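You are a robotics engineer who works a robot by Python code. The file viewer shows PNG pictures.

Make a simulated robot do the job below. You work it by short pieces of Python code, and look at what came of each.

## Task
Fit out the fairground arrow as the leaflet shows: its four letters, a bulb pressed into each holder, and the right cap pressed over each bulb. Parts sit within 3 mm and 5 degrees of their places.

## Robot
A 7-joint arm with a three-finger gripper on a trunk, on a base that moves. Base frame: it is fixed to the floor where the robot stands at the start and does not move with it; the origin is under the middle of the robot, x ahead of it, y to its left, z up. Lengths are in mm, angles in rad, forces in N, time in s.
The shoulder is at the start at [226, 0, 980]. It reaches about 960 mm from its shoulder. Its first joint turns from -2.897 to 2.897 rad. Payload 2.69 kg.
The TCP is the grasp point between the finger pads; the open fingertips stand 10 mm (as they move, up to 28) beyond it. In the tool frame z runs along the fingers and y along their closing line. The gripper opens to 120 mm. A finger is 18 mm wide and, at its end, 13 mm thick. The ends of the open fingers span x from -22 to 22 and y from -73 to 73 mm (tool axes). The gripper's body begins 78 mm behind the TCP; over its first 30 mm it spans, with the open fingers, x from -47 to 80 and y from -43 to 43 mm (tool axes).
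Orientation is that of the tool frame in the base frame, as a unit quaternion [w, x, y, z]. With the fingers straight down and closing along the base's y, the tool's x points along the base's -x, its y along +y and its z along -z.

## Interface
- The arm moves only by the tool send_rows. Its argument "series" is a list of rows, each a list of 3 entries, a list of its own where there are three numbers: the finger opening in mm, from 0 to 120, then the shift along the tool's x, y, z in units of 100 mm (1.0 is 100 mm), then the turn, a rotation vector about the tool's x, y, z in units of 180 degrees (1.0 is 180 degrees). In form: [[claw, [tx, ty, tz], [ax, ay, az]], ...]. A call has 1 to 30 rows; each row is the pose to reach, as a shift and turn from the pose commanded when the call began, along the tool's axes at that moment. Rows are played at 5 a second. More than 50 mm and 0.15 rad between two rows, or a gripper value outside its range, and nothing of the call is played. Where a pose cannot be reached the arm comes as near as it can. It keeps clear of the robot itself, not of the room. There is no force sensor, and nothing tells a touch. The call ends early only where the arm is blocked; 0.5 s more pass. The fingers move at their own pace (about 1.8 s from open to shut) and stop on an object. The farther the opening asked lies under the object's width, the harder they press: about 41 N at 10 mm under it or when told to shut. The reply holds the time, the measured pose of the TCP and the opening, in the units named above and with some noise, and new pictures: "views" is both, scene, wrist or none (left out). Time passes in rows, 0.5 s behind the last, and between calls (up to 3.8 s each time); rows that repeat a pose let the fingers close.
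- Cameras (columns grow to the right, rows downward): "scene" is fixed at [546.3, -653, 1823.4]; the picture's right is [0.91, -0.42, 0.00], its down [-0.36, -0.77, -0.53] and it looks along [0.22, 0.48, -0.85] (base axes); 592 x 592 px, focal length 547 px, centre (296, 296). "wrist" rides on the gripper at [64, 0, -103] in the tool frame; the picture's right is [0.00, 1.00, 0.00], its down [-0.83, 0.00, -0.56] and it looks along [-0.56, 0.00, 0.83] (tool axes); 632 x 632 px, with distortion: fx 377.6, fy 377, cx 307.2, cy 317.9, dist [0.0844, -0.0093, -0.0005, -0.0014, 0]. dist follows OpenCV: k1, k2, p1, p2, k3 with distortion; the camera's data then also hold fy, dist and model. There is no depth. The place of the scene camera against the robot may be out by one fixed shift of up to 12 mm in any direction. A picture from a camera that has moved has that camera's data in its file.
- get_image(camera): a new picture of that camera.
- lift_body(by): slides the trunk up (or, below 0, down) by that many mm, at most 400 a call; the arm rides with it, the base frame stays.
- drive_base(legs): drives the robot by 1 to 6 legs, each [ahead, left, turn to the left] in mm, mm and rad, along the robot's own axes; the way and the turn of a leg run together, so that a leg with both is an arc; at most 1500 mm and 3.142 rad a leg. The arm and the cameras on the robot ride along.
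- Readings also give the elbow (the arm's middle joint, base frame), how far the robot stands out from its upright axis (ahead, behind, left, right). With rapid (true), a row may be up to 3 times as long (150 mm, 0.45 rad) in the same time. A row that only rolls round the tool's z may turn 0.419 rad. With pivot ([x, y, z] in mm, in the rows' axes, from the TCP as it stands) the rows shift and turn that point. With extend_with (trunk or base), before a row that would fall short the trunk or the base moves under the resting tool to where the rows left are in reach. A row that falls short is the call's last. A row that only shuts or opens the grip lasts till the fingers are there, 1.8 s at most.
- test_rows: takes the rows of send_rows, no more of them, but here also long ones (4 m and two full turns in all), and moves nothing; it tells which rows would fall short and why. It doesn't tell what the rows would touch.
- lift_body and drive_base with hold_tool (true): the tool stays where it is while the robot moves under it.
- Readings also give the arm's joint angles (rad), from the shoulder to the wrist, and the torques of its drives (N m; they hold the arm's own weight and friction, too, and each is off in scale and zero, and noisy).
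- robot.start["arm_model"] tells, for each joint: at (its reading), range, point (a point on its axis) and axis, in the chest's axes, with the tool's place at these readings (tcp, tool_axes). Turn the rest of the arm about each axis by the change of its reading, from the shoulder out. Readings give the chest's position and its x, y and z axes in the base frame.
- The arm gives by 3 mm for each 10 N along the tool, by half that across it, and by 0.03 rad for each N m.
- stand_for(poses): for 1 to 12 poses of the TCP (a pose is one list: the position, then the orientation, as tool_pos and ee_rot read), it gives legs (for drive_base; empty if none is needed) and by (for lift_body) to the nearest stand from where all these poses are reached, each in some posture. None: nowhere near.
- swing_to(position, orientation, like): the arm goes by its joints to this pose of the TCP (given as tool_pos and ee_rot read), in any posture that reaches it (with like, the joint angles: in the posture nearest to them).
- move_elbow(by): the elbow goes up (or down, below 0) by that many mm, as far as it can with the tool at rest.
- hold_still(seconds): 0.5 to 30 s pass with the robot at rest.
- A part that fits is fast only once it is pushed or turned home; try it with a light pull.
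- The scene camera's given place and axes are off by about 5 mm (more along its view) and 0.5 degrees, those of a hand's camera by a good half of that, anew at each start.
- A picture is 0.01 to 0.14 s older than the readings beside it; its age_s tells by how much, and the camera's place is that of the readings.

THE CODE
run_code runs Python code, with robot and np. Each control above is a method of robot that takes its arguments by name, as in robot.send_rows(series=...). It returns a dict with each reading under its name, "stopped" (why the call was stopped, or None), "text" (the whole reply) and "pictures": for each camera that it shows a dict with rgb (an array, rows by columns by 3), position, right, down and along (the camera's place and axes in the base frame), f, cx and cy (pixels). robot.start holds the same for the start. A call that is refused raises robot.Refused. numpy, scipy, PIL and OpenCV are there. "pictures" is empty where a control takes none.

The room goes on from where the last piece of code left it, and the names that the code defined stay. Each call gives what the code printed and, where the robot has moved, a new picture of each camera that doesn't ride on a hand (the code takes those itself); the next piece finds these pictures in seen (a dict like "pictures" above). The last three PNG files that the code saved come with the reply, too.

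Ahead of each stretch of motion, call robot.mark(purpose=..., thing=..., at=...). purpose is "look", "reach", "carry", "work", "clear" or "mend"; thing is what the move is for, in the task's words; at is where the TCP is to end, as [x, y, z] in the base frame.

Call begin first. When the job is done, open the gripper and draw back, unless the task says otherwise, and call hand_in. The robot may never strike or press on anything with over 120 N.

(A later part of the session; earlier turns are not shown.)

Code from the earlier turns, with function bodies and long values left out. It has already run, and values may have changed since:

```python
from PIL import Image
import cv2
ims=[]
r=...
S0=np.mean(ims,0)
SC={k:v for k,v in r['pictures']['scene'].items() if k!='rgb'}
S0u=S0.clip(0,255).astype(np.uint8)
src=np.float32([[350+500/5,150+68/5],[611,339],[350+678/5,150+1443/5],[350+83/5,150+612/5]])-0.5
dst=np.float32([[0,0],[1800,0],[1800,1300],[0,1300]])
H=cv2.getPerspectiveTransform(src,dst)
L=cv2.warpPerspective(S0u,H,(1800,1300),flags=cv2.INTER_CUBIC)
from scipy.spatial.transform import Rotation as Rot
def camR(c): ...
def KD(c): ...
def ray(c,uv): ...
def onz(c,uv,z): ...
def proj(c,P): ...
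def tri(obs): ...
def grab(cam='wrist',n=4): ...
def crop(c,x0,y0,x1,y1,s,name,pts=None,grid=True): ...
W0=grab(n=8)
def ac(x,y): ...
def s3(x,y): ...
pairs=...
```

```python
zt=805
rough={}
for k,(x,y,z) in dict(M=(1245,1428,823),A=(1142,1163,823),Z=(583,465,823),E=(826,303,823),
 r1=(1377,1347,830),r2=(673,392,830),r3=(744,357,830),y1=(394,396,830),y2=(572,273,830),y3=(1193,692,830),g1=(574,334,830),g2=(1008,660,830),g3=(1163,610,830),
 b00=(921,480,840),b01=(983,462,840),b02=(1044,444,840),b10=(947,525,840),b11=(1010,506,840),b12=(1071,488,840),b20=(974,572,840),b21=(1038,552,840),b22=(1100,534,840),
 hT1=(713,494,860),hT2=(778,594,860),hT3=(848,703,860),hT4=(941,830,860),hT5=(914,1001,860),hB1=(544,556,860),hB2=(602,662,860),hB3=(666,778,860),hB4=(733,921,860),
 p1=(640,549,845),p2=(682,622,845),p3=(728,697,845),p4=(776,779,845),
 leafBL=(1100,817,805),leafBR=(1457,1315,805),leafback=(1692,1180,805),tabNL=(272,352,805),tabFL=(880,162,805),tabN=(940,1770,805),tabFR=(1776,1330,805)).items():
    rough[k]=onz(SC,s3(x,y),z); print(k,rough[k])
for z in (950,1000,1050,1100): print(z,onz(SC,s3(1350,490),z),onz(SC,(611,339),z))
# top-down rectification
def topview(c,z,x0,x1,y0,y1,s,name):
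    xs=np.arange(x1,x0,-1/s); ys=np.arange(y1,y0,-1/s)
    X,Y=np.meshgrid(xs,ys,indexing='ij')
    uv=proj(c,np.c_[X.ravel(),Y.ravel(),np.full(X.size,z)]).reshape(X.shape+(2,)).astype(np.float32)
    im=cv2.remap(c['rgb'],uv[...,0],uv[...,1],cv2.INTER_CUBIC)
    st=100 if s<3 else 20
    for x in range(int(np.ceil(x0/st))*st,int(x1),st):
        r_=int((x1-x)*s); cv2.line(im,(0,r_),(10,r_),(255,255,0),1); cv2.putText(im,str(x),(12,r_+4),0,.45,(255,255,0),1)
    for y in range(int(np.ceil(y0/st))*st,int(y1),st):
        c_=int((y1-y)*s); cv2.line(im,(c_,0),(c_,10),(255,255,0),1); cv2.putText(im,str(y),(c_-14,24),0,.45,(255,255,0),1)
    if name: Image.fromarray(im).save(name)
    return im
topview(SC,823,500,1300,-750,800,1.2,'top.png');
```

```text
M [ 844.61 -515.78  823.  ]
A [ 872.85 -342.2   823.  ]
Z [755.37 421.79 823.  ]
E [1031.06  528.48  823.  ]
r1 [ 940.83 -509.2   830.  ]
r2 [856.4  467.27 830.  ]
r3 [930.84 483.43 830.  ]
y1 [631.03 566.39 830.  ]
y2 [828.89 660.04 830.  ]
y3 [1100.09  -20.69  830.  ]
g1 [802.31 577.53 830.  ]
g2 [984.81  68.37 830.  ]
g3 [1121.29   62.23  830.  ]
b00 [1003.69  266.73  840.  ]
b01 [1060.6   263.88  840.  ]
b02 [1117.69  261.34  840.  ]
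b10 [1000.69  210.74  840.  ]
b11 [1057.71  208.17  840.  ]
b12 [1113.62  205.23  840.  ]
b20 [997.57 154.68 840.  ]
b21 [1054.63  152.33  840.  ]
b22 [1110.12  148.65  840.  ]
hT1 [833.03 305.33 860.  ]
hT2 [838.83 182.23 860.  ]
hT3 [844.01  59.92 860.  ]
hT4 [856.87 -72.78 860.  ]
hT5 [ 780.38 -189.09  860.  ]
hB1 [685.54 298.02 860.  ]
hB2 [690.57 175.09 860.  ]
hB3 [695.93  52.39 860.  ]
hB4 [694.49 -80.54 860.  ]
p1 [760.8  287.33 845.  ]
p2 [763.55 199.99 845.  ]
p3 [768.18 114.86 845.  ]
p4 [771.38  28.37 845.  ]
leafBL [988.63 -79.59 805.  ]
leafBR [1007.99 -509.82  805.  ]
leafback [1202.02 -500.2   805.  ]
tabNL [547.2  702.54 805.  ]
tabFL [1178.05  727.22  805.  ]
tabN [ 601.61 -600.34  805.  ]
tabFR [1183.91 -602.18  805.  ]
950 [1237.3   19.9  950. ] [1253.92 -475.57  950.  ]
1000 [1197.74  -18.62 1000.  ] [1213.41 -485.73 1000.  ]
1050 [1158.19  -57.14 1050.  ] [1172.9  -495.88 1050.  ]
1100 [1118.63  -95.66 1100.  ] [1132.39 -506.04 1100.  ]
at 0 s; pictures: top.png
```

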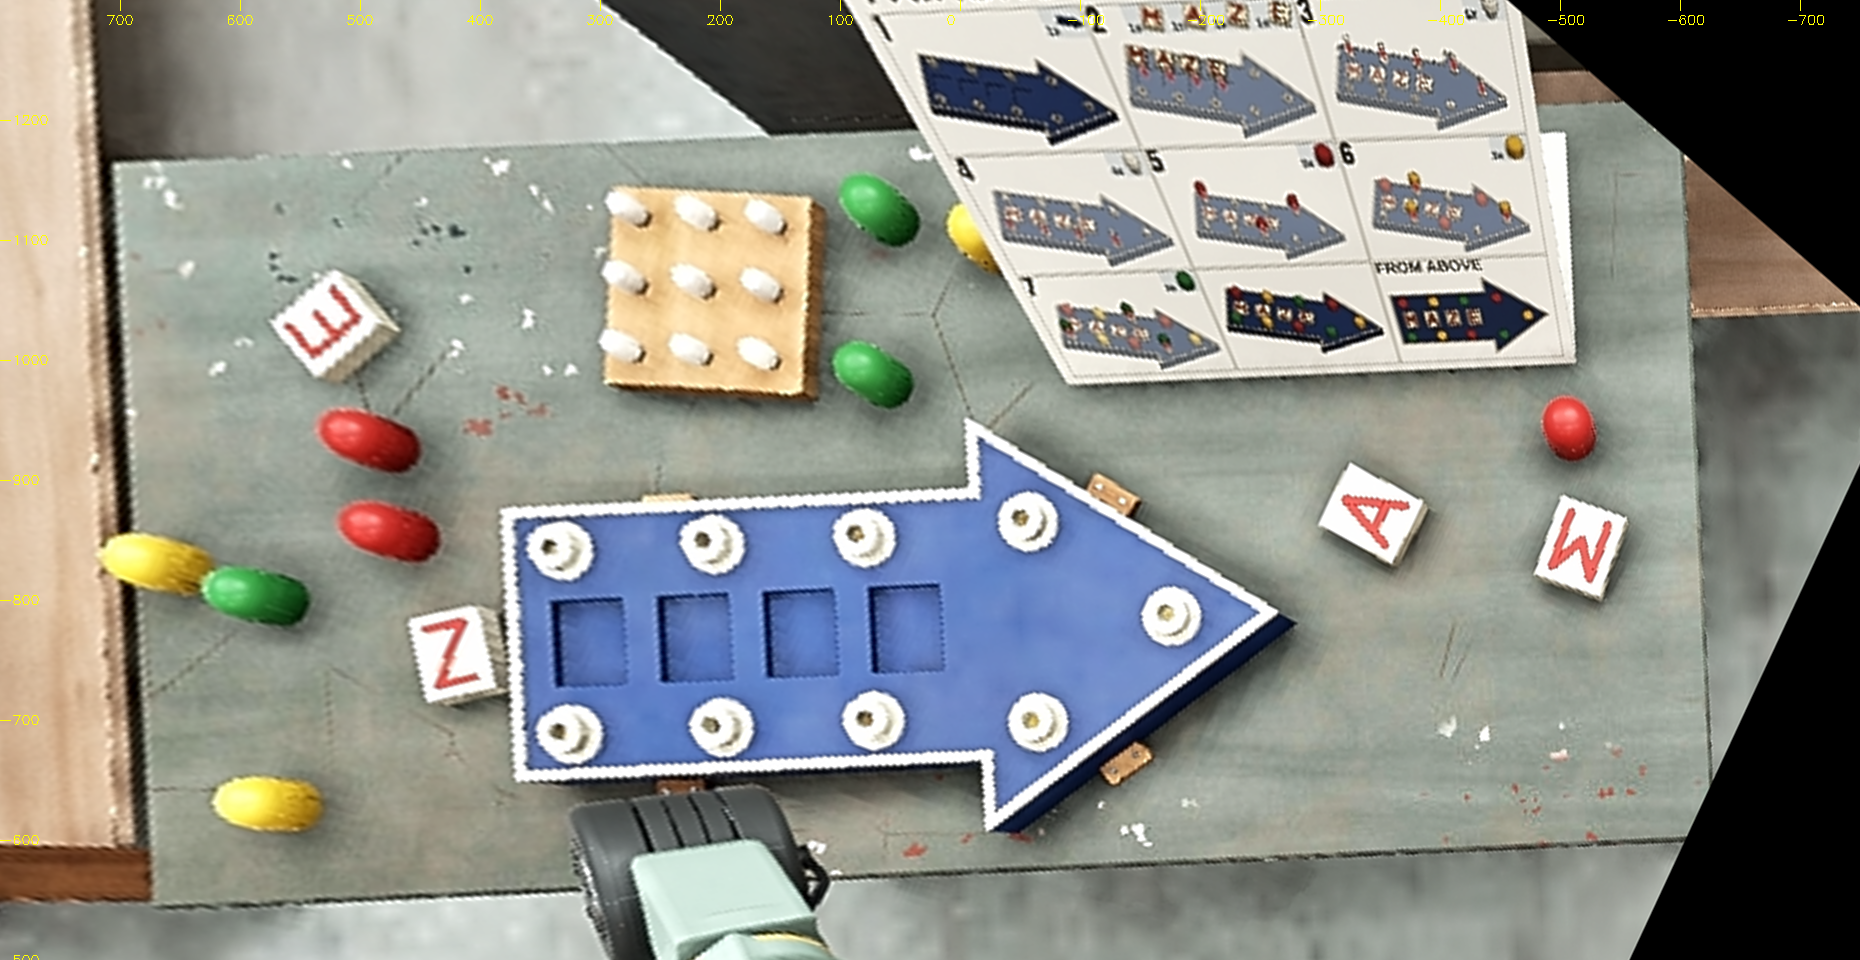

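```python
AM=robot.start['arm_model']
q0=np.array(AM['at']); QR=np.array(AM['range']); PT=np.array(AM['point']); AX=np.array(AM['axis']); AX/=np.linalg.norm(AX,axis=1)[:,None]
TCP0=np.array(AM['tcp']); RT0=np.array(AM['tool_axes']).T
def rv(a,t):
    K=np.array([[0,-a[2],a[1]],[a[2],0,-a[0]],[-a[1],a[0],0]]); return np.eye(3)+np.sin(t)*K+(1-np.cos(t))*K@K
def fk(q):
    R=np.eye(3);t=np.zeros(3);pts=[];axs=[]
    for i in range(7):
        p=R@PT[i]+t;a=R@AX[i];pts.append(p);axs.append(a)
        Ri=rv(a,q[i]-q0[i]); R=Ri@R; t=Ri@(t-p)+p
    return R@TCP0+t,R@RT0,np.array(pts),np.array(axs)
RD=np.diag([-1.,1,-1])
def Rz(d): return Rot.from_euler('z',d,degrees=True).as_matrix()
def RY(yaw): return Rz(yaw)@RD
def quat(R):
    x=Rot.from_matrix(R).as_quat(); return [float(x[3]),float(x[0]),float(x[1]),float(x[2])]
def Rq(q): return Rot.from_quat([q[1],q[2],q[3],q[0]]).as_matrix()
def ik(p,R,q,n=80,mid=0.1):
    q=q.copy(); qm=QR.mean(1); w=(QR[:,1]-QR[:,0])/2
    for it in range(n):
        P,Rr,pts,axs=fk(q)
        e=np.r_[(p-P)/300,Rot.from_matrix(R@Rr.T).as_rotvec()]
        J=np.r_[np.cross(axs,P-pts).T/300,axs.T]
        Ji=J.T@np.linalg.inv(J@J.T+1e-4*np.eye(6))
        g=-((q-qm)/w)**5*(mid if it<n-8 else 0)
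        dq=Ji@e+(np.eye(7)-Ji@J)@g
        dq*=min(1,0.3/np.abs(dq).max()) if np.abs(dq).max()>0 else 1
        q=np.clip(q+dq,QR[:,0],QR[:,1])
    P,Rr,pts,_=fk(q)
    return q,np.linalg.norm(p-P)+300*np.linalg.norm(Rot.from_matrix(R@Rr.T).as_rotvec()),pts
print(fk(np.zeros(7))[2])
for u in [(245,1320),(310,1578),(62,1680)]: print(onz(SC,s3(*u),15))
print('shelf',[tri([(W0,np.array(a)),(W0,np.array(a))])[0] if 0 else onz(W0,a,0) for a in [(218,207),(620,182)]])
def chest(b): return np.array([b[0]+127,b[1],b[2]])
b=(235,0,1030)
q=q0.copy()
for k,yaw,z in [('A',0,900),('M',0,850),('p1',0,870),('hB2',0,900),('hB3',0,900),('b00',0,860),('b02',0,860),('r1',0,860),('y3',0,860),('Z',0,860),('y2',0,860),('E',0,860)]:
    p=np.r_[rough[k][:2],z]
    qq,e,pts=ik(p-chest(b),RY(yaw),q0,150); print(k,qq,round(e,1),pts[3]+chest(b))
print(robot.stand_for(poses=[list(np.r_[rough[k][:2],860])+quat(RY(0)) for k in ['M','A','p1','p4']]))
print(robot.stand_for(poses=[list(np.r_[rough[k][:2],860])+quat(RY(0)) for k in ['E','b02','hB2','hB4','hT5','y2','y3','g3']]))
```

```text
[[ 100.      0.    100.  ]
 [ 100.      0.      0.  ]
 [ 100.03   -0.01 -108.  ]
 [ 135.29   -0.06 -360.04]
 [ 100.08   -0.09 -475.26]
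 [ 100.1    -0.09 -720.06]
 [ 100.08   -0.1  -790.06]]
[133.9  168.07  15.  ]
[ 132.14 -128.49   15.  ]
[-116.55 -117.93   15.  ]
shelf [array([ 630.32, -566.27,    0.  ]), array([566.39, 593.54,   0.  ])]
A [-0.14  1.75  1.47  1.63 -1.76 -1.65 -1.51] 0.0 [ 816.91   13.27 1098.82]
M [ 0.36  1.65  1.53  1.14 -1.62 -1.64 -1.5 ] 0.0 [ 785.18 -159.98 1058.92]
p1 [-1.83  1.73  1.45  2.09 -1.76 -1.59 -0.28] 0.0 [ 405.25  352.22 1089.94]
hB2 [-1.93  1.75  1.26  2.46 -1.93 -1.62 -0.57] 0.0 [ 371.17  342.12 1104.7 ]
hB3 [-1.57  1.76  1.19  2.57 -1.99 -1.6  -1.07] 20.3 [ 493.73  351.43 1109.81]
b00 [-1.13  1.68  1.53  1.34 -1.67 -1.63 -0.22] 0.0 [ 645.39  309.32 1069.59]
b02 [-0.68  1.62  1.41  0.6  -1.46 -1.7   0.08] 0.0 [ 764.19  197.62 1052.41]
r1 [ 0.48  1.63  1.45  0.68 -1.51 -1.69 -1.16] 0.0 [ 765.38 -195.54 1054.55]
y3 [-0.55  1.66  1.53  1.16 -1.64 -1.65 -0.61] 0.0 [ 786.27  156.59 1064.74]
Z [-1.84  1.7   1.51  1.74 -1.71 -1.6   0.09] 0.0 [ 400.57  353.2  1078.46]
y2 [-1.27  1.61  1.29  0.42 -1.33 -1.71  0.86] 40.2 [ 600.79  333.3  1052.9 ]
E [-0.91  1.6   1.16  0.33 -1.18 -1.72  0.6 ] 59.0 [ 708.71  263.52 1053.8 ]
{'stopped': None, 'text': 'legs: [[225.0, -150.0, 0.0]]\nby: 0.0', 'legs': [[225.0, -150.0, 0.0]], 'by': 0.0, 'pictures': {}}
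{'stopped': None, 'text': 'legs: None\nby: None', 'legs': None, 'by': None, 'pictures': {}}
at 0 s; pictures: scene
```

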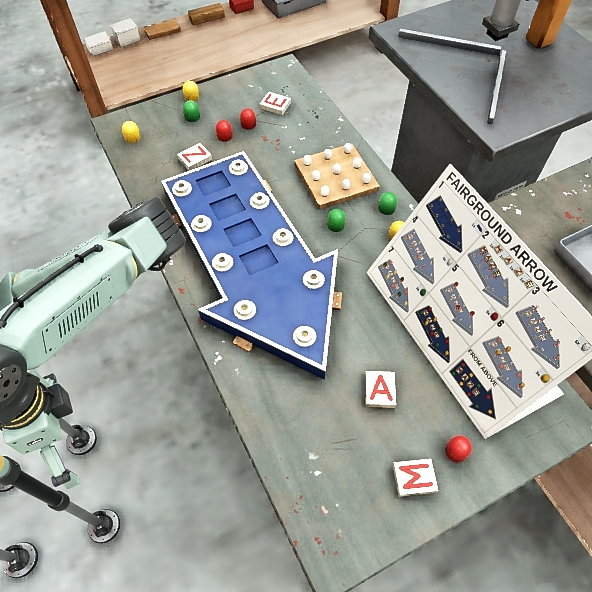

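```python
LOG=[]; VIEWS={}
ST={}
def note_reply(r):
    ST['r']=r; ST['P']=np.array(r['tool_pos'],float); ST['R']=Rq(r['ee_rot']); ST['g']=r['grip_width']; ST['q']=np.array(r['joint angles']); ST['tau']=np.array(r['joint torques']); ST['chest']=np.array(r['chest position'])
    LOG.append({k:v for k,v in r.items() if k!='pictures'})
def view(name,n=4):
    c=grab('wrist',n); c['P']=ST['P'].copy(); c['R']=ST['R'].copy(); c['g']=ST['g']; c['q']=ST['q'].copy(); c['ilog']=len(LOG)-1
    if 'Pc' in ST: c['Pc']=ST['Pc'].copy(); c['Rc']=ST['Rc'].copy()
    VIEWS[name]=c; return c
note_reply(robot.start); view('v0',6)
robot.mark(purpose='reach',thing='letter M',at=[845,-516,840])
r=robot.drive_base(legs=[[210,-40,0]]); note_reply(r); print(r['text'])
c=view('v1',6); crop(c,0,0,632,632,2,'a.png');
for k in ['v0','v1']:
    c=VIEWS[k]; print(c['R'].T@(c['position']-c['P']), (c['R'].T@camR(c)).T.round(4).tolist())
```

```text
clock: 1.9
tool_pos: [535.7, -335.5, 1049.8]
ee_rot: [0.0, -0.002, 1.0, 0.0]
grip_width: 120.1
joint angles: [0.098, 1.937, 0.878, 2.03, -2.257, -1.955, -2.402]
joint torques: [0.47, 12.6, -4.12, -3.48, -0.03, -0.12, 0.01]
elbow: [754.3, -98.4, 1129.5]
trunk travel left (down, up): [-556.0, 57.0]
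robot x, y, heading: [205.4, -38.3, 0.004]
stands out: [624.0, 306.0, 306.0, 380.0]
chest position: [333.7, -38.9, 979.8]
chest axes: [[1.0, 0.0034, -0.0004], [-0.0034, 1.0, 0.0], [0.0004, 0.0, 1.0]]
[  65.6     1.07 -102.8 ] [[0.0074, 1.0, -0.0008], [-0.831, 0.0057, -0.5562], [-0.5562, 0.0048, 0.831]]
[  63.     -0.85 -103.8 ] [[0.0046, 1.0, 0.0009], [-0.8321, 0.0043, -0.5547], [-0.5547, 0.0018, 0.8321]]
at 2 s; pictures: scene, a.png
```

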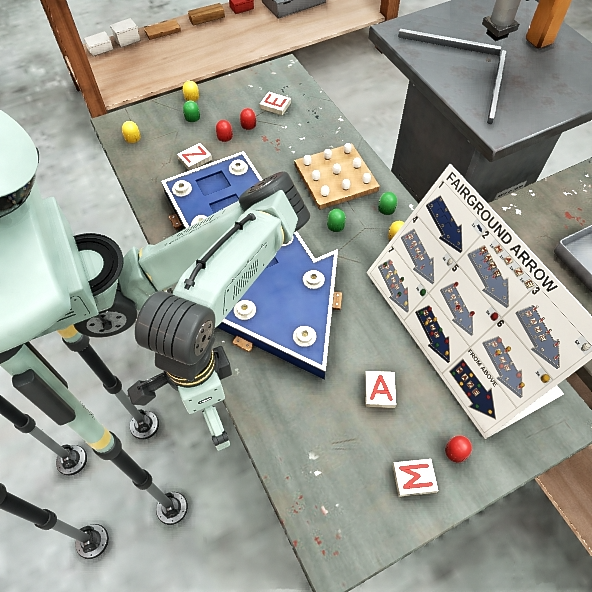

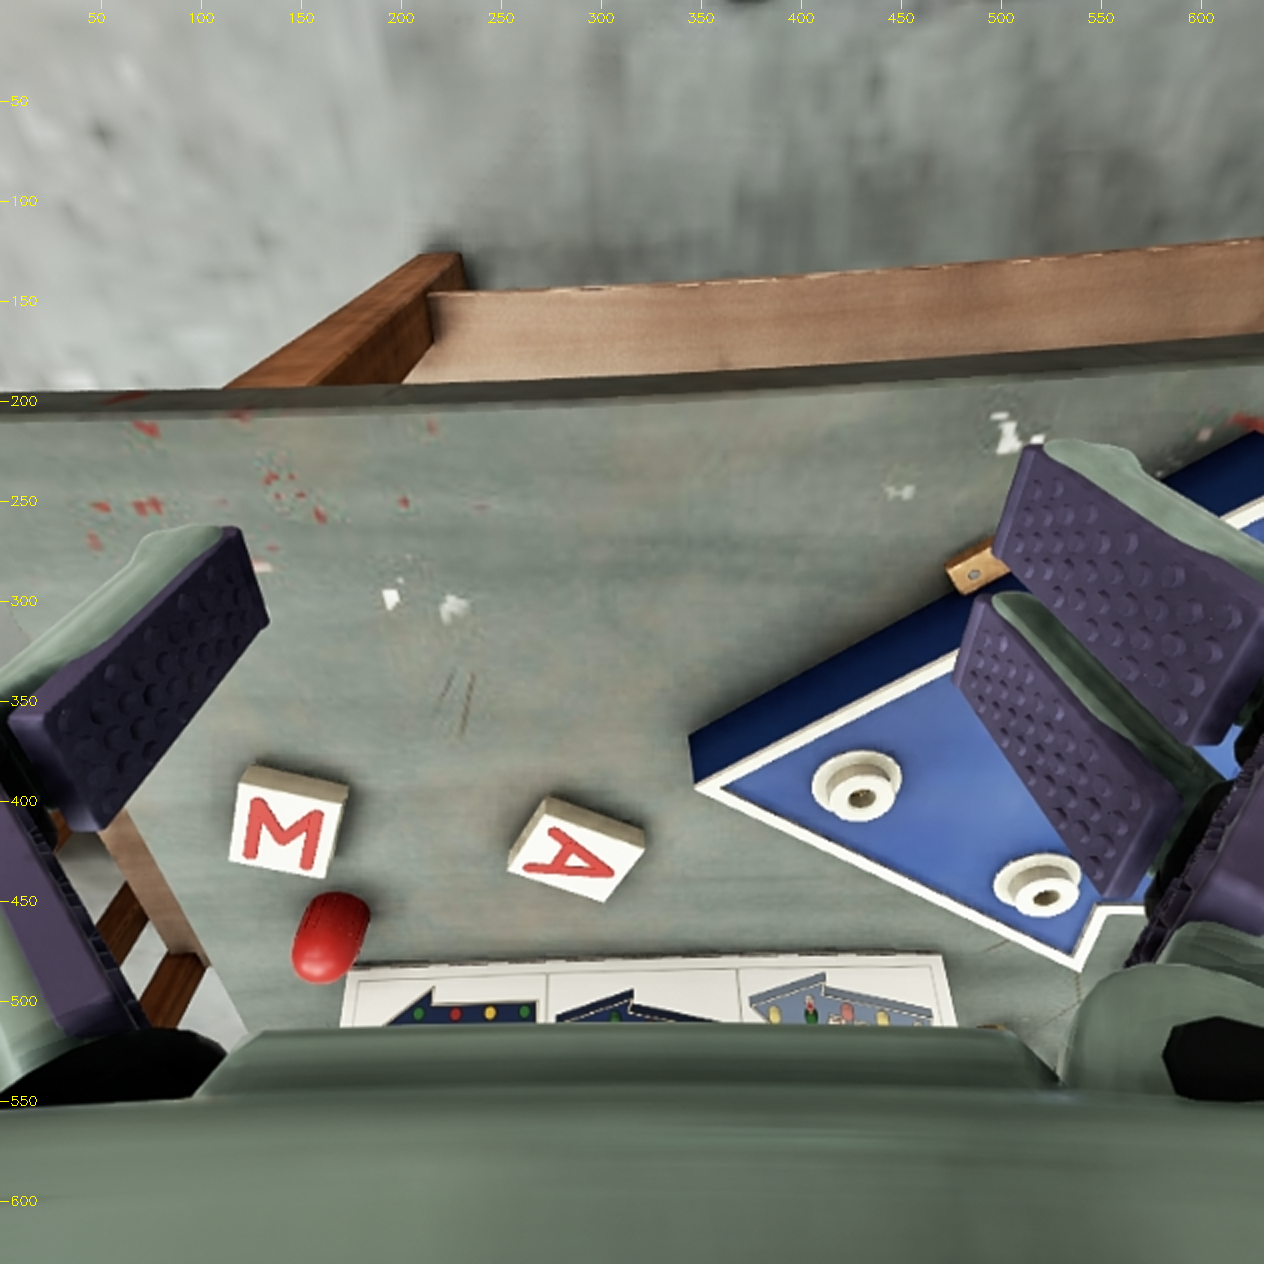

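```python
c=VIEWS['v1']; print(c['position'],camR(c).T.round(4).tolist())
crop(c,100,280,340,500,7,'a.png'); crop(c,330,190,580,500,5,'b.png');
```

```text
[ 472.7 -336.6 1153.6] [[-0.0086, 1.0, -0.0009], [0.832, 0.0077, 0.5547], [0.5547, 0.004, -0.8321]]
at 2 s; pictures: a.png, b.png
```

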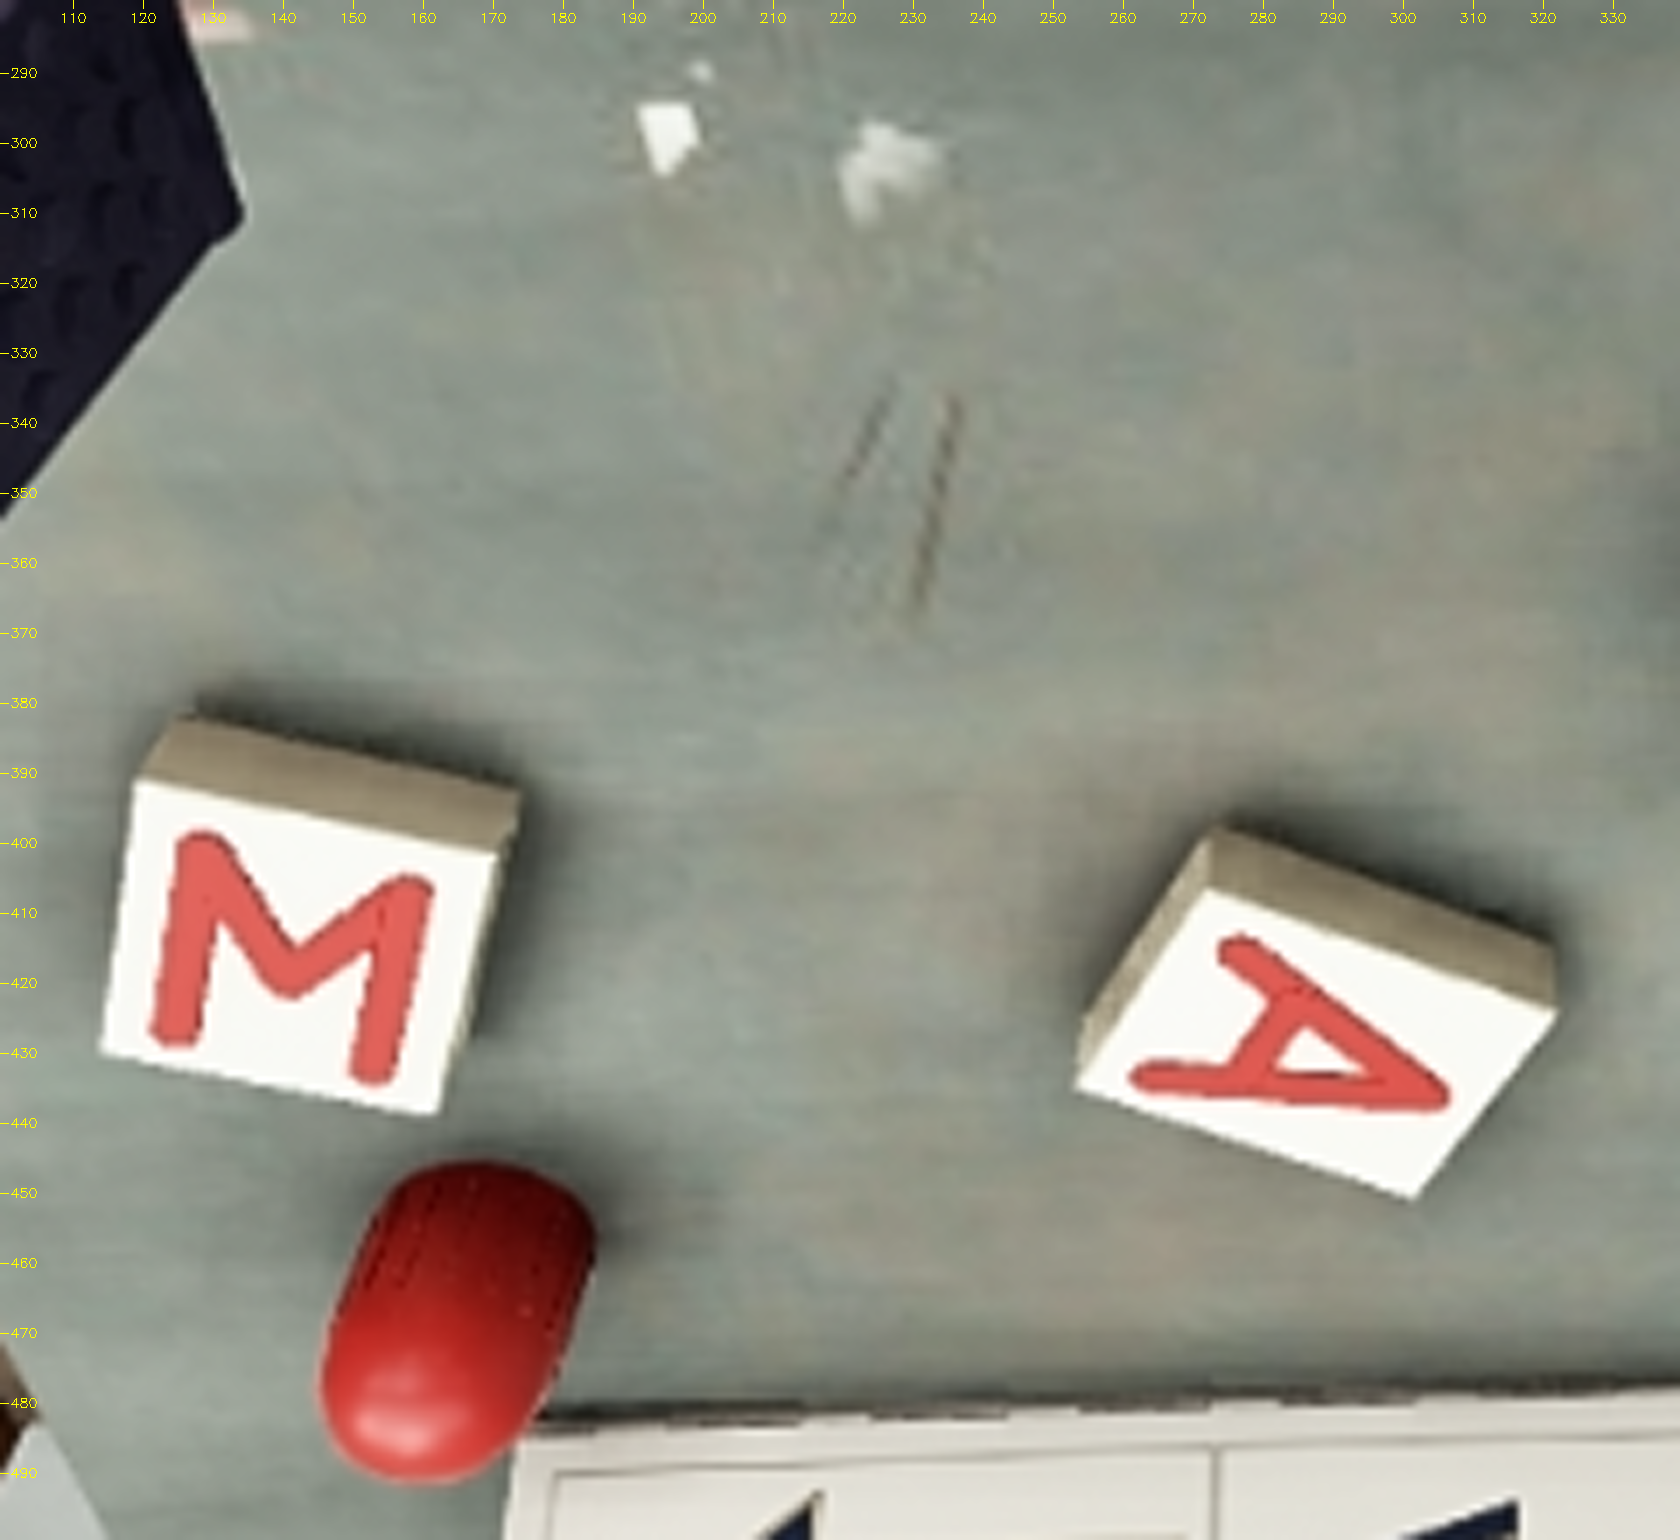

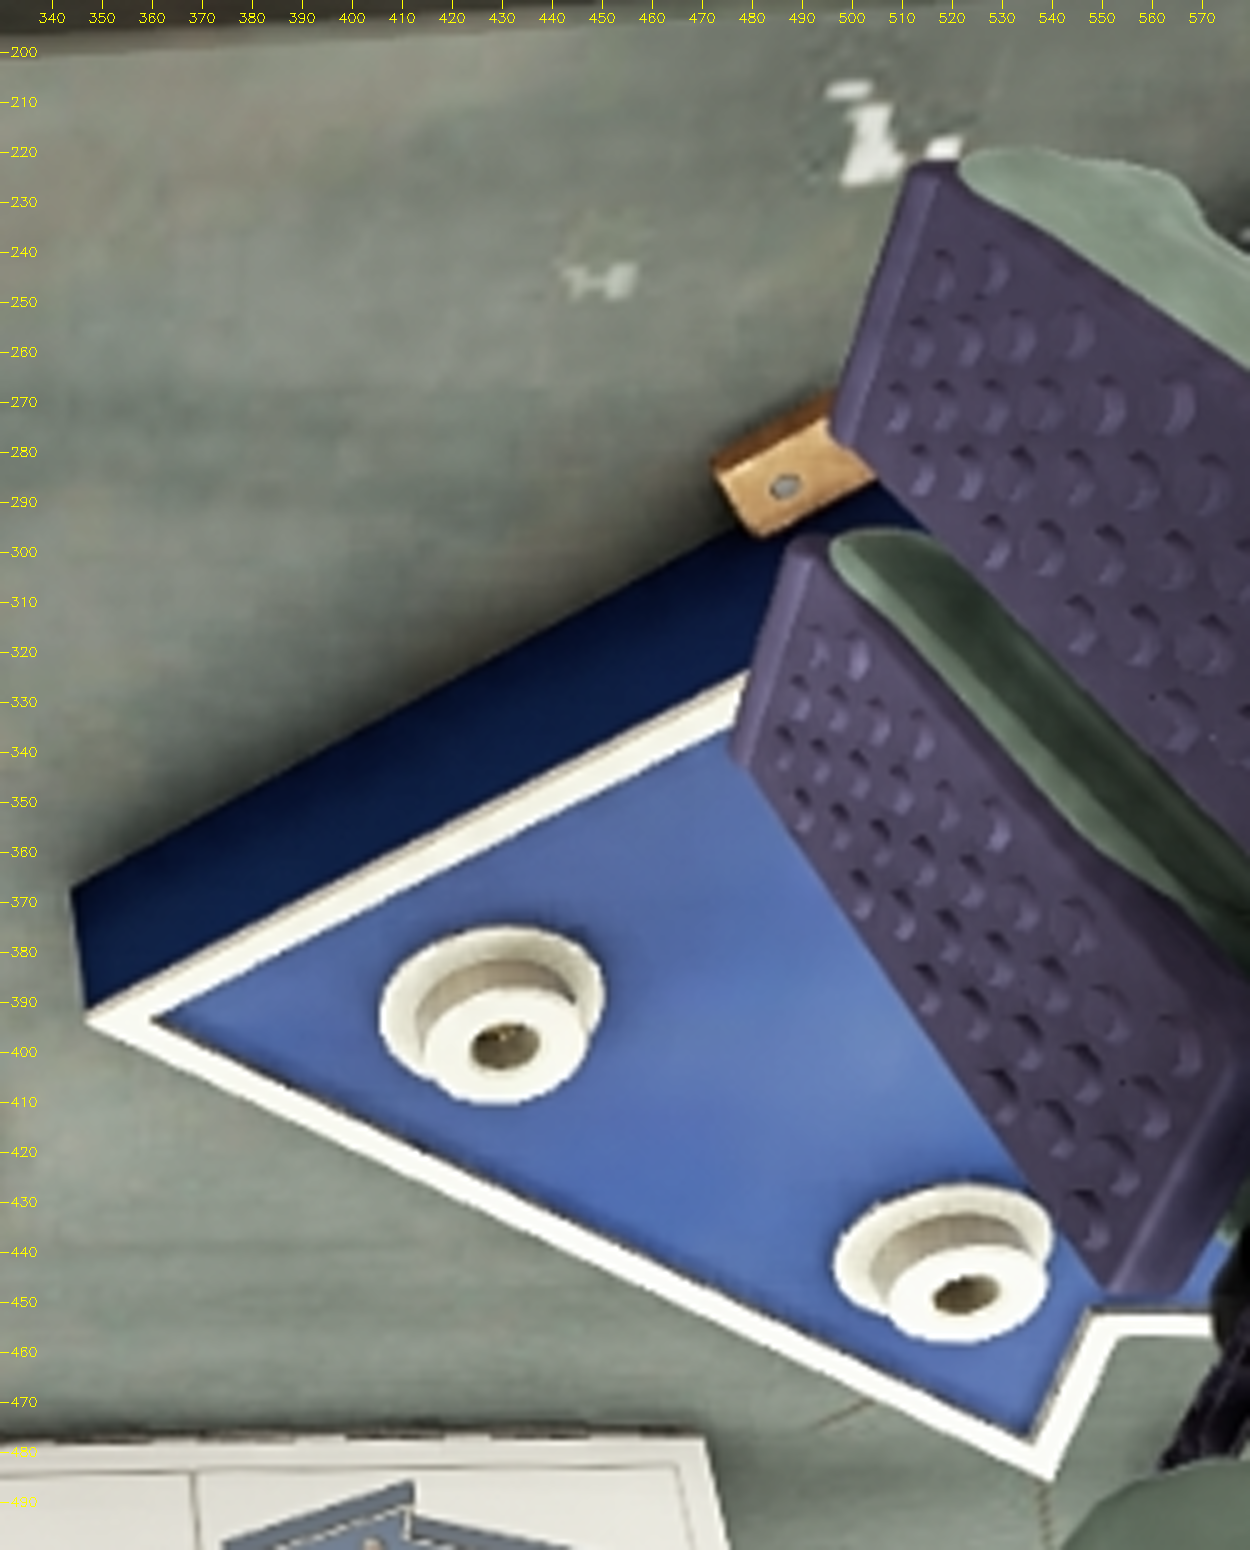

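```python
V0,V1=VIEWS['v0'],VIEWS['v1']
pp={'tiptop':((311,505.5),(346.5,393.8)),'tipbot':((311,476.5),(343.8,367.3)),'fleck2':((192,435),(195,298.7)),'screw2':((414.3,430.2),(486.5,286.7)),
'M1':((131,499),(118.8,391)),'M2':((171.5,505),(170.5,401.7)),'M1b':((135.3,489),(124.7,381.8)),'M2b':((175,495),(174,392.5)),'A1':((255,507),(272,406.7)),'fl3':((386.7,403),(453.5,245.5))}
for k,(a,b) in pp.items():
    P,res=tri([(V0,np.array(a)),(V1,np.array(b))]); print(k,P,res)
for z in (815,820,825):
    Q=onz(V1,[(118.8,391),(170.5,401.7),(162.3,438.8),(113.7,429.8)],z); print(z,Q.mean(0),np.linalg.norm(Q-np.roll(Q,1,0),axis=1),np.degrees(np.arctan2(*(Q[0]-Q[3]+Q[1]-Q[2])[1::-1])))
    Q=onz(V1,[(272,406.7),(322,424.3),(301.5,450.8),(253,434.8)],z); print(z,Q.mean(0),np.linalg.norm(Q-np.roll(Q,1,0),axis=1),np.degrees(np.arctan2(*(Q[1]-Q[0]+Q[2]-Q[3])[1::-1])))
```

```text
tiptop [ 765.49 -291.06  861.29] [array([-0.85, -0.36]), array([1.1, 0.4])]
tipbot [ 764.88 -290.64  819.21] [array([-0.76, -0.28]), array([0.96, 0.31])]
fleck2 [ 672.03 -448.02  821.  ] [array([-0.87,  0.07]), array([1.13, 0.04])]
screw2 [ 652.74 -160.23  827.65] [array([-1.09, -0.61]), array([1.55, 0.57])]
M1 [ 782.64 -543.93  839.1 ] [array([-0.8 ,  0.26]), array([ 1.02, -0.19])]
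M2 [ 801.4  -491.59  837.99] [array([-0.57,  0.12]), array([ 0.71, -0.07])]
M1b [ 782.94 -543.83  824.14] [array([-0.66,  0.2 ]), array([ 0.84, -0.13])]
M2b [ 801.43 -491.6   823.19] [array([-0.86,  0.16]), array([ 1.07, -0.09])]
A1 [ 812.66 -373.9   835.98] [array([-1.36, -0.18]), array([1.68, 0.26])]
fl3 [ 613.56 -198.09  819.31] [array([-0.92, -0.42]), array([1.29, 0.4 ])]
815 [ 850.7  -544.07  815.  ] [73.02 60.31 73.08 60.84] 161.40080340272286
815 [ 877.66 -359.84  815.  ] [60.07 72.14 60.41 73.02] 63.266267617047255
820 [ 845.12 -541.    820.  ] [71.94 59.42 72.   59.94] 161.4008034027228
820 [ 871.68 -359.5   820.  ] [59.18 71.08 59.52 71.94] 63.266267617047255
825 [ 839.53 -537.94  825.  ] [70.87 58.53 70.92 59.04] 161.4008034027228
825 [ 865.7  -359.15  825.  ] [58.29 70.01 58.63 70.86] 63.26626761704733
at 2 s; pictures: none, as the robot has not moved
```

```python
def smooth(t): t=np.clip(t,0,1); return t*t*(3-2*t)
def blend(pts,rad=40):
    pts=[np.array(p,float) for p in pts]; out=[pts[0]]
    for i in range(1,len(pts)-1):
        a,b,c=pts[i-1],pts[i],pts[i+1]; la=np.linalg.norm(b-a); lc=np.linalg.norm(c-b)
        if la<1e-6 or lc<1e-6: continue
        ra=min(rad,la*(0.9 if i==1 else 0.5)); rc=min(rad*2,lc*(0.9 if i==len(pts)-2 else 0.5))
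        if i==len(pts)-2 and i!=1: ra=min(rad*2,la*.5); rc=min(rad,lc*.9)
        p0=b+(a-b)/la*ra; p2=b+(c-b)/lc*rc
        for t in np.linspace(0,1,20): out.append((1-t)**2*p0+2*t*(1-t)*b+t*t*p2)
    out.append(pts[-1]); return np.array(out)
def plan(pts,yaw=None,claw=None,vmax=44,wmax=0.14,rad=40,yw=(0,1),cw=(0,1),nmin=2,tilt=None):
    """rows (claw,P,R) along a blended path; yaw in deg (unwrapped)"""
    path=blend([ST['Pc']]+list(pts),rad); s=np.r_[0,np.cumsum(np.linalg.norm(np.diff(path,axis=0),axis=1))]; L=max(s[-1],1e-9)
    y0=ST['yaw']; y1=y0 if yaw is None else yaw; g0=ST['gc']; g1=g0 if claw is None else claw
    t0=ST.get('tilt',np.zeros(3)); t1=t0 if tilt is None else np.array(tilt,float)
    def prof(n,k):
        v=np.minimum(1,np.minimum((np.arange(n)+1)/(k+1),(n-np.arange(n))/(k+1))); return np.cumsum(v)/v.sum()
    for n in range(nmin,120):
        u=prof(n,2); P=np.array([[np.interp(x*L,s,path[:,j]) for j in range(3)] for x in u])
        i0=int(round(yw[0]*n)); i1=max(i0+1,int(round(yw[1]*n))); f=np.r_[np.zeros(i0),prof(i1-i0,1),np.ones(n-i1)]
        Y=y0+(y1-y0)*f
        if np.diff(np.r_[0,u]).max()*L<=vmax and np.radians(np.abs(np.diff(np.r_[y0,Y]))).max()<=wmax: break
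    T=(np.arange(n)+1)/n
    G=np.where(T>cw[0],g1,g0)
    return [(float(G[i]),P[i],float(Y[i]),t0+(t1-t0)*f[i]) for i in range(n)]
def Rof(y,t): return Rot.from_rotvec(t).as_matrix()@RY(y)
def torows(seq):
    P0,R0=ST['Pc'],ST['Rc']; rows=[]
    for g,P,y,t in seq:
        rows.append([float(g),[float(v) for v in R0.T@(P-P0)/100],[float(v) for v in Rot.from_matrix(R0.T@Rof(y,t)).as_rotvec()/np.pi]])
    return rows
def play(seq,verbose=True,**kw):
    for i in range(0,len(seq),30):
        part=seq[i:i+30]
        r=robot.send_rows(series=torows(part),**kw); note_reply(r)
        g,P,y,t=part[-1]; ST['Pc']=P.copy(); ST['yaw']=y; ST['tilt']=t.copy(); ST['Rc']=Rof(y,t); ST['gc']=g
        LOG[-1]['Pc']=P.copy(); LOG[-1]['Rc']=ST['Rc'].copy()
        if verbose: status(len(part))
        if r['stopped']: print('STOPPED',r['text']); raise RuntimeError('stopped: '+str(r['stopped']))
    return r
def fkw():
    P,R,_,_=fk(ST['q']); Rc=np.array(ST['r']['chest axes']).T
    return ST['chest']+Rc@P,Rc@R
def status(n=0):
    P,R=fkw()
    print(f"[{n} rows] t={ST['r']['clock']} cmd",ST['Pc'],round(ST['yaw'],1),'meas-cmd',ST['P']-ST['Pc'],'fk-cmd',P-ST['Pc'],'rot mrad',Rot.from_matrix(ST['R']@ST['Rc'].T).as_rotvec()*1000,'g',ST['g'],'\n    q',ST['q'],'tau',ST['tau'],'chest',ST['chest'])
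def test(seq):
    r=robot.test_rows(series=torows(seq[:30])); return r['text']
ST['Pc']=np.array([536.3,-336.3,1050.3]); ST['yaw']=np.degrees(0.0034); ST['tilt']=np.zeros(3); ST['Rc']=RY(ST['yaw']); ST['gc']=120
seq=plan([[800,-510,960],[824,-529,905]],yaw=-198.8,claw=76,wmax=0.3,cw=(0.3,1))
print(len(seq),test(seq))
try:
    play(seq)
except robot.Refused as e:
    print('refused',e)
```

```text
13 would fall short: row 12, 13 (row 12: joint 2, 7 at its end (1 is at the shoulder); short by 5.0 mm and 1.292 rad; another posture of the arm reaches the last pose; with extend_with the robot looks for a place from which the rows are in reach)
refused row 2 steps farther than a row can; nothing moved
at 2 s; pictures: scene
```

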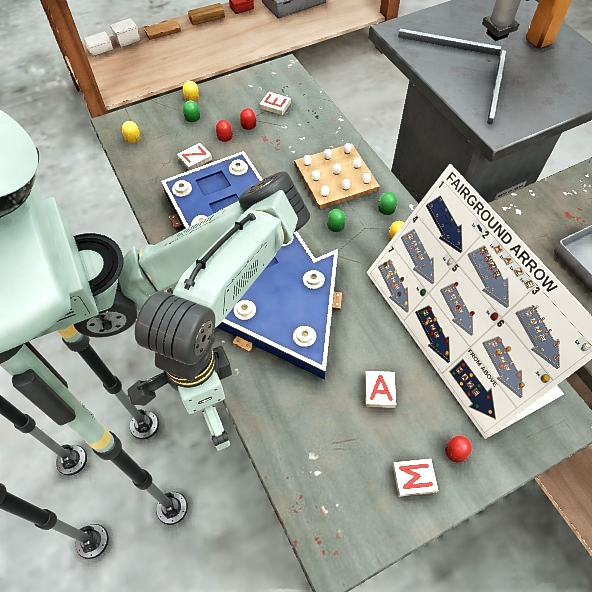

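```python
def torows(seq):
    P0,R0=ST['Pc'],ST['Rc']; rows=[]; prev=np.zeros(3)
    for g,P,y,t in seq:
        v=Rot.from_matrix(R0.T@Rof(y,t)).as_rotvec(); a=np.linalg.norm(v)
        if a>1e-9:
            v2=v/a*(a-2*np.pi)
            if np.linalg.norm(v2-prev)<np.linalg.norm(v-prev): v=v2
        prev=v
        rows.append([float(g),[float(x) for x in R0.T@(P-P0)/100],[float(x) for x in v/np.pi]])
    return rows
seq=plan([[800,-510,960],[824,-529,905]],yaw=-198.8,claw=76,wmax=0.147,cw=(0.3,1))
print(len(seq),test(seq)); print(torows(seq)[-1])
```

```text
25 every row is in reach
[76.0, [-2.8704315835791463, -1.936770643104472, 1.4529999999999992], [0.0, 0.0, 1.1055266980574694]]
at 2 s; pictures: scene
```

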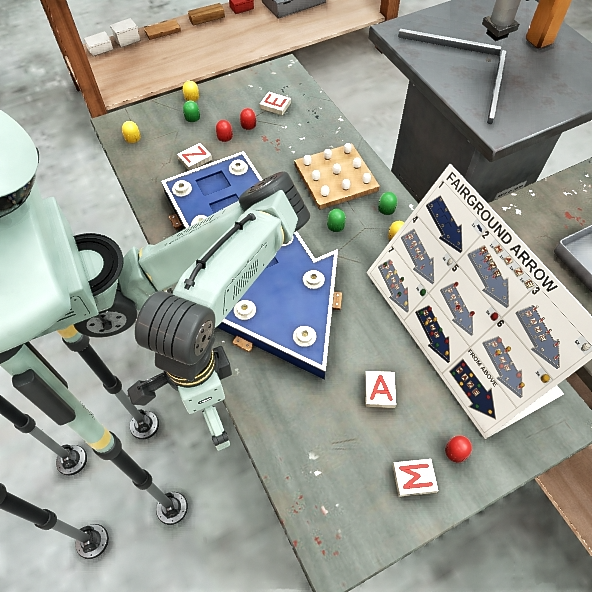

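```python
robot.mark(purpose='reach',thing='letter M',at=[824,-529,850])
play(seq)
c=view('v2'); crop(c,0,0,632,632,2,'a.png'); print(c['position'],c['R'].T@(c['position']-c['P']),ST['Rc'].T@(c['position']-ST['Pc']), (ST['Rc'].T@camR(c)).T.round(4).tolist())
```

```text
[25 rows] t=7.4 cmd [ 824. -529.  905.] -198.8 meas-cmd [0.7 0.6 0.2] fk-cmd [ 0.52  0.12 -0.87] rot mrad [ 1.97 -0.33 -1.52] g 76.3 
    q [ 0.33  1.77  1.43  1.12 -1.7  -1.79  1.99] tau [ 0.2  22.85 -5.28 -0.07  0.01  0.02 -0.06] chest [334.7 -38.8 980.5]
[ 885.1 -549.2 1008. ] [  63.85   -0.07 -102.82] [  64.35   -0.57 -103.  ] [[0.0043, 1.0, 0.0046], [-0.8312, 0.0061, -0.5559], [-0.5559, -0.0014, 0.8312]]
at 7 s; pictures: scene, a.png
```

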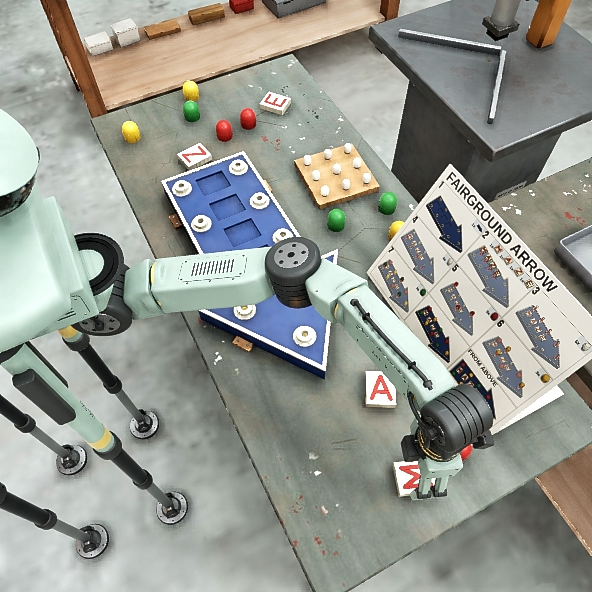

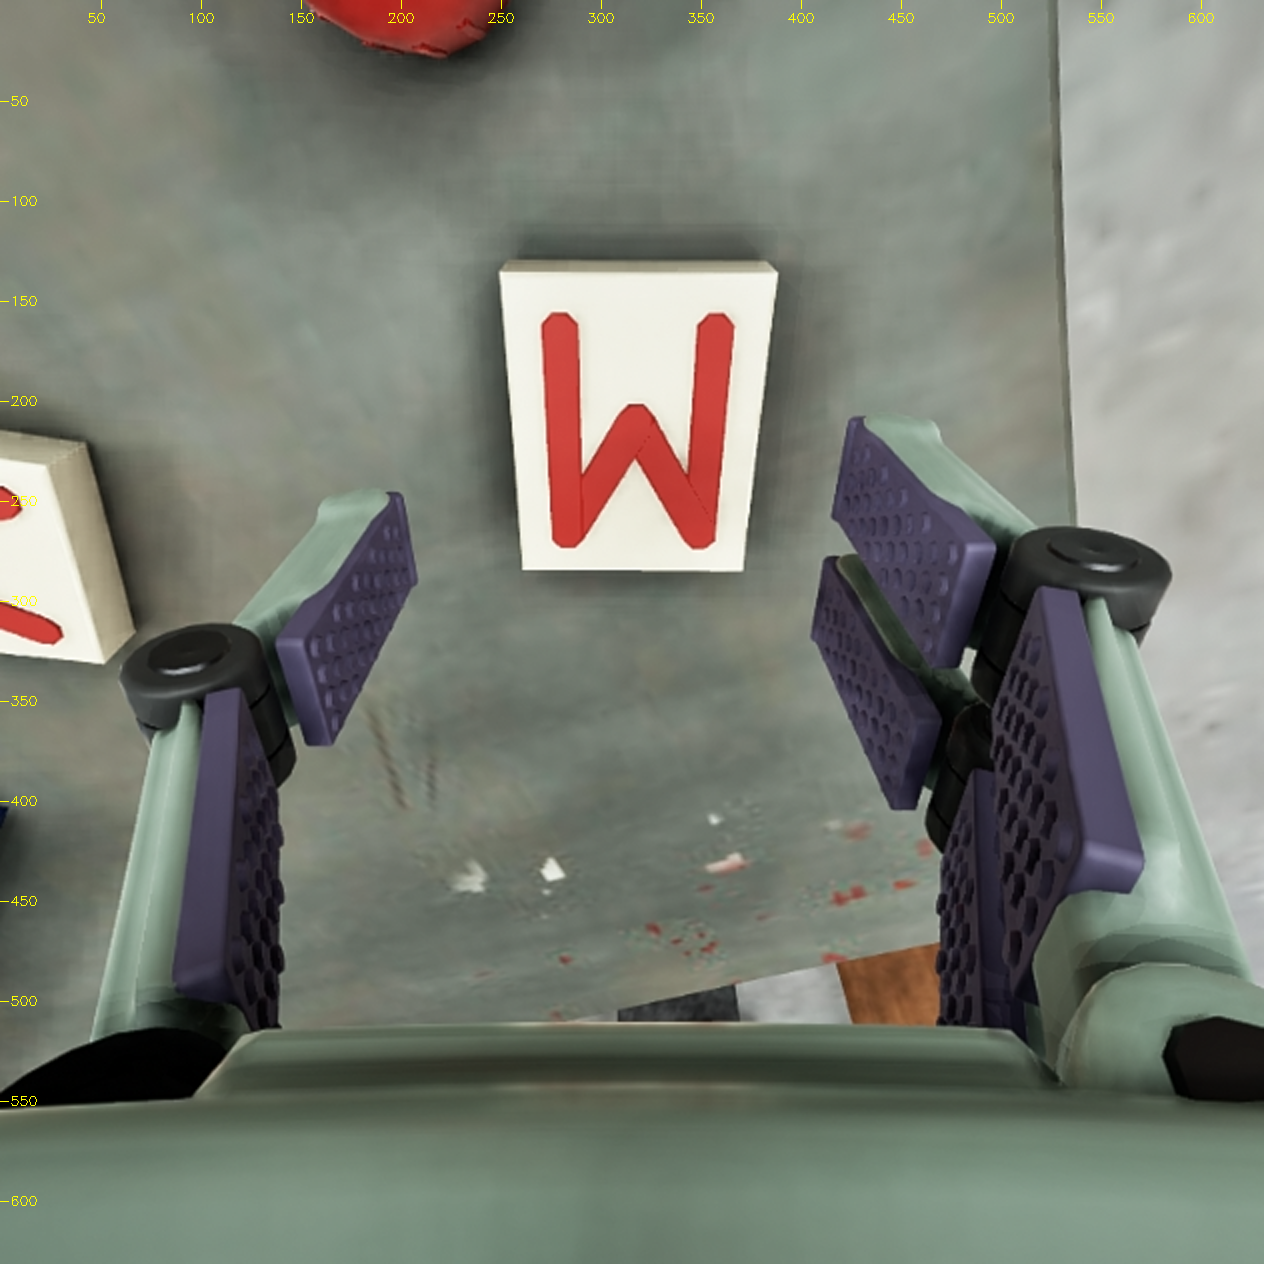

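```python
c=VIEWS['v2']
crop(c,170,110,450,340,6,'a.png'); crop(c,0,190,400,500,4,'b.png');
```

```text
at 7 s; pictures: a.png, b.png
```

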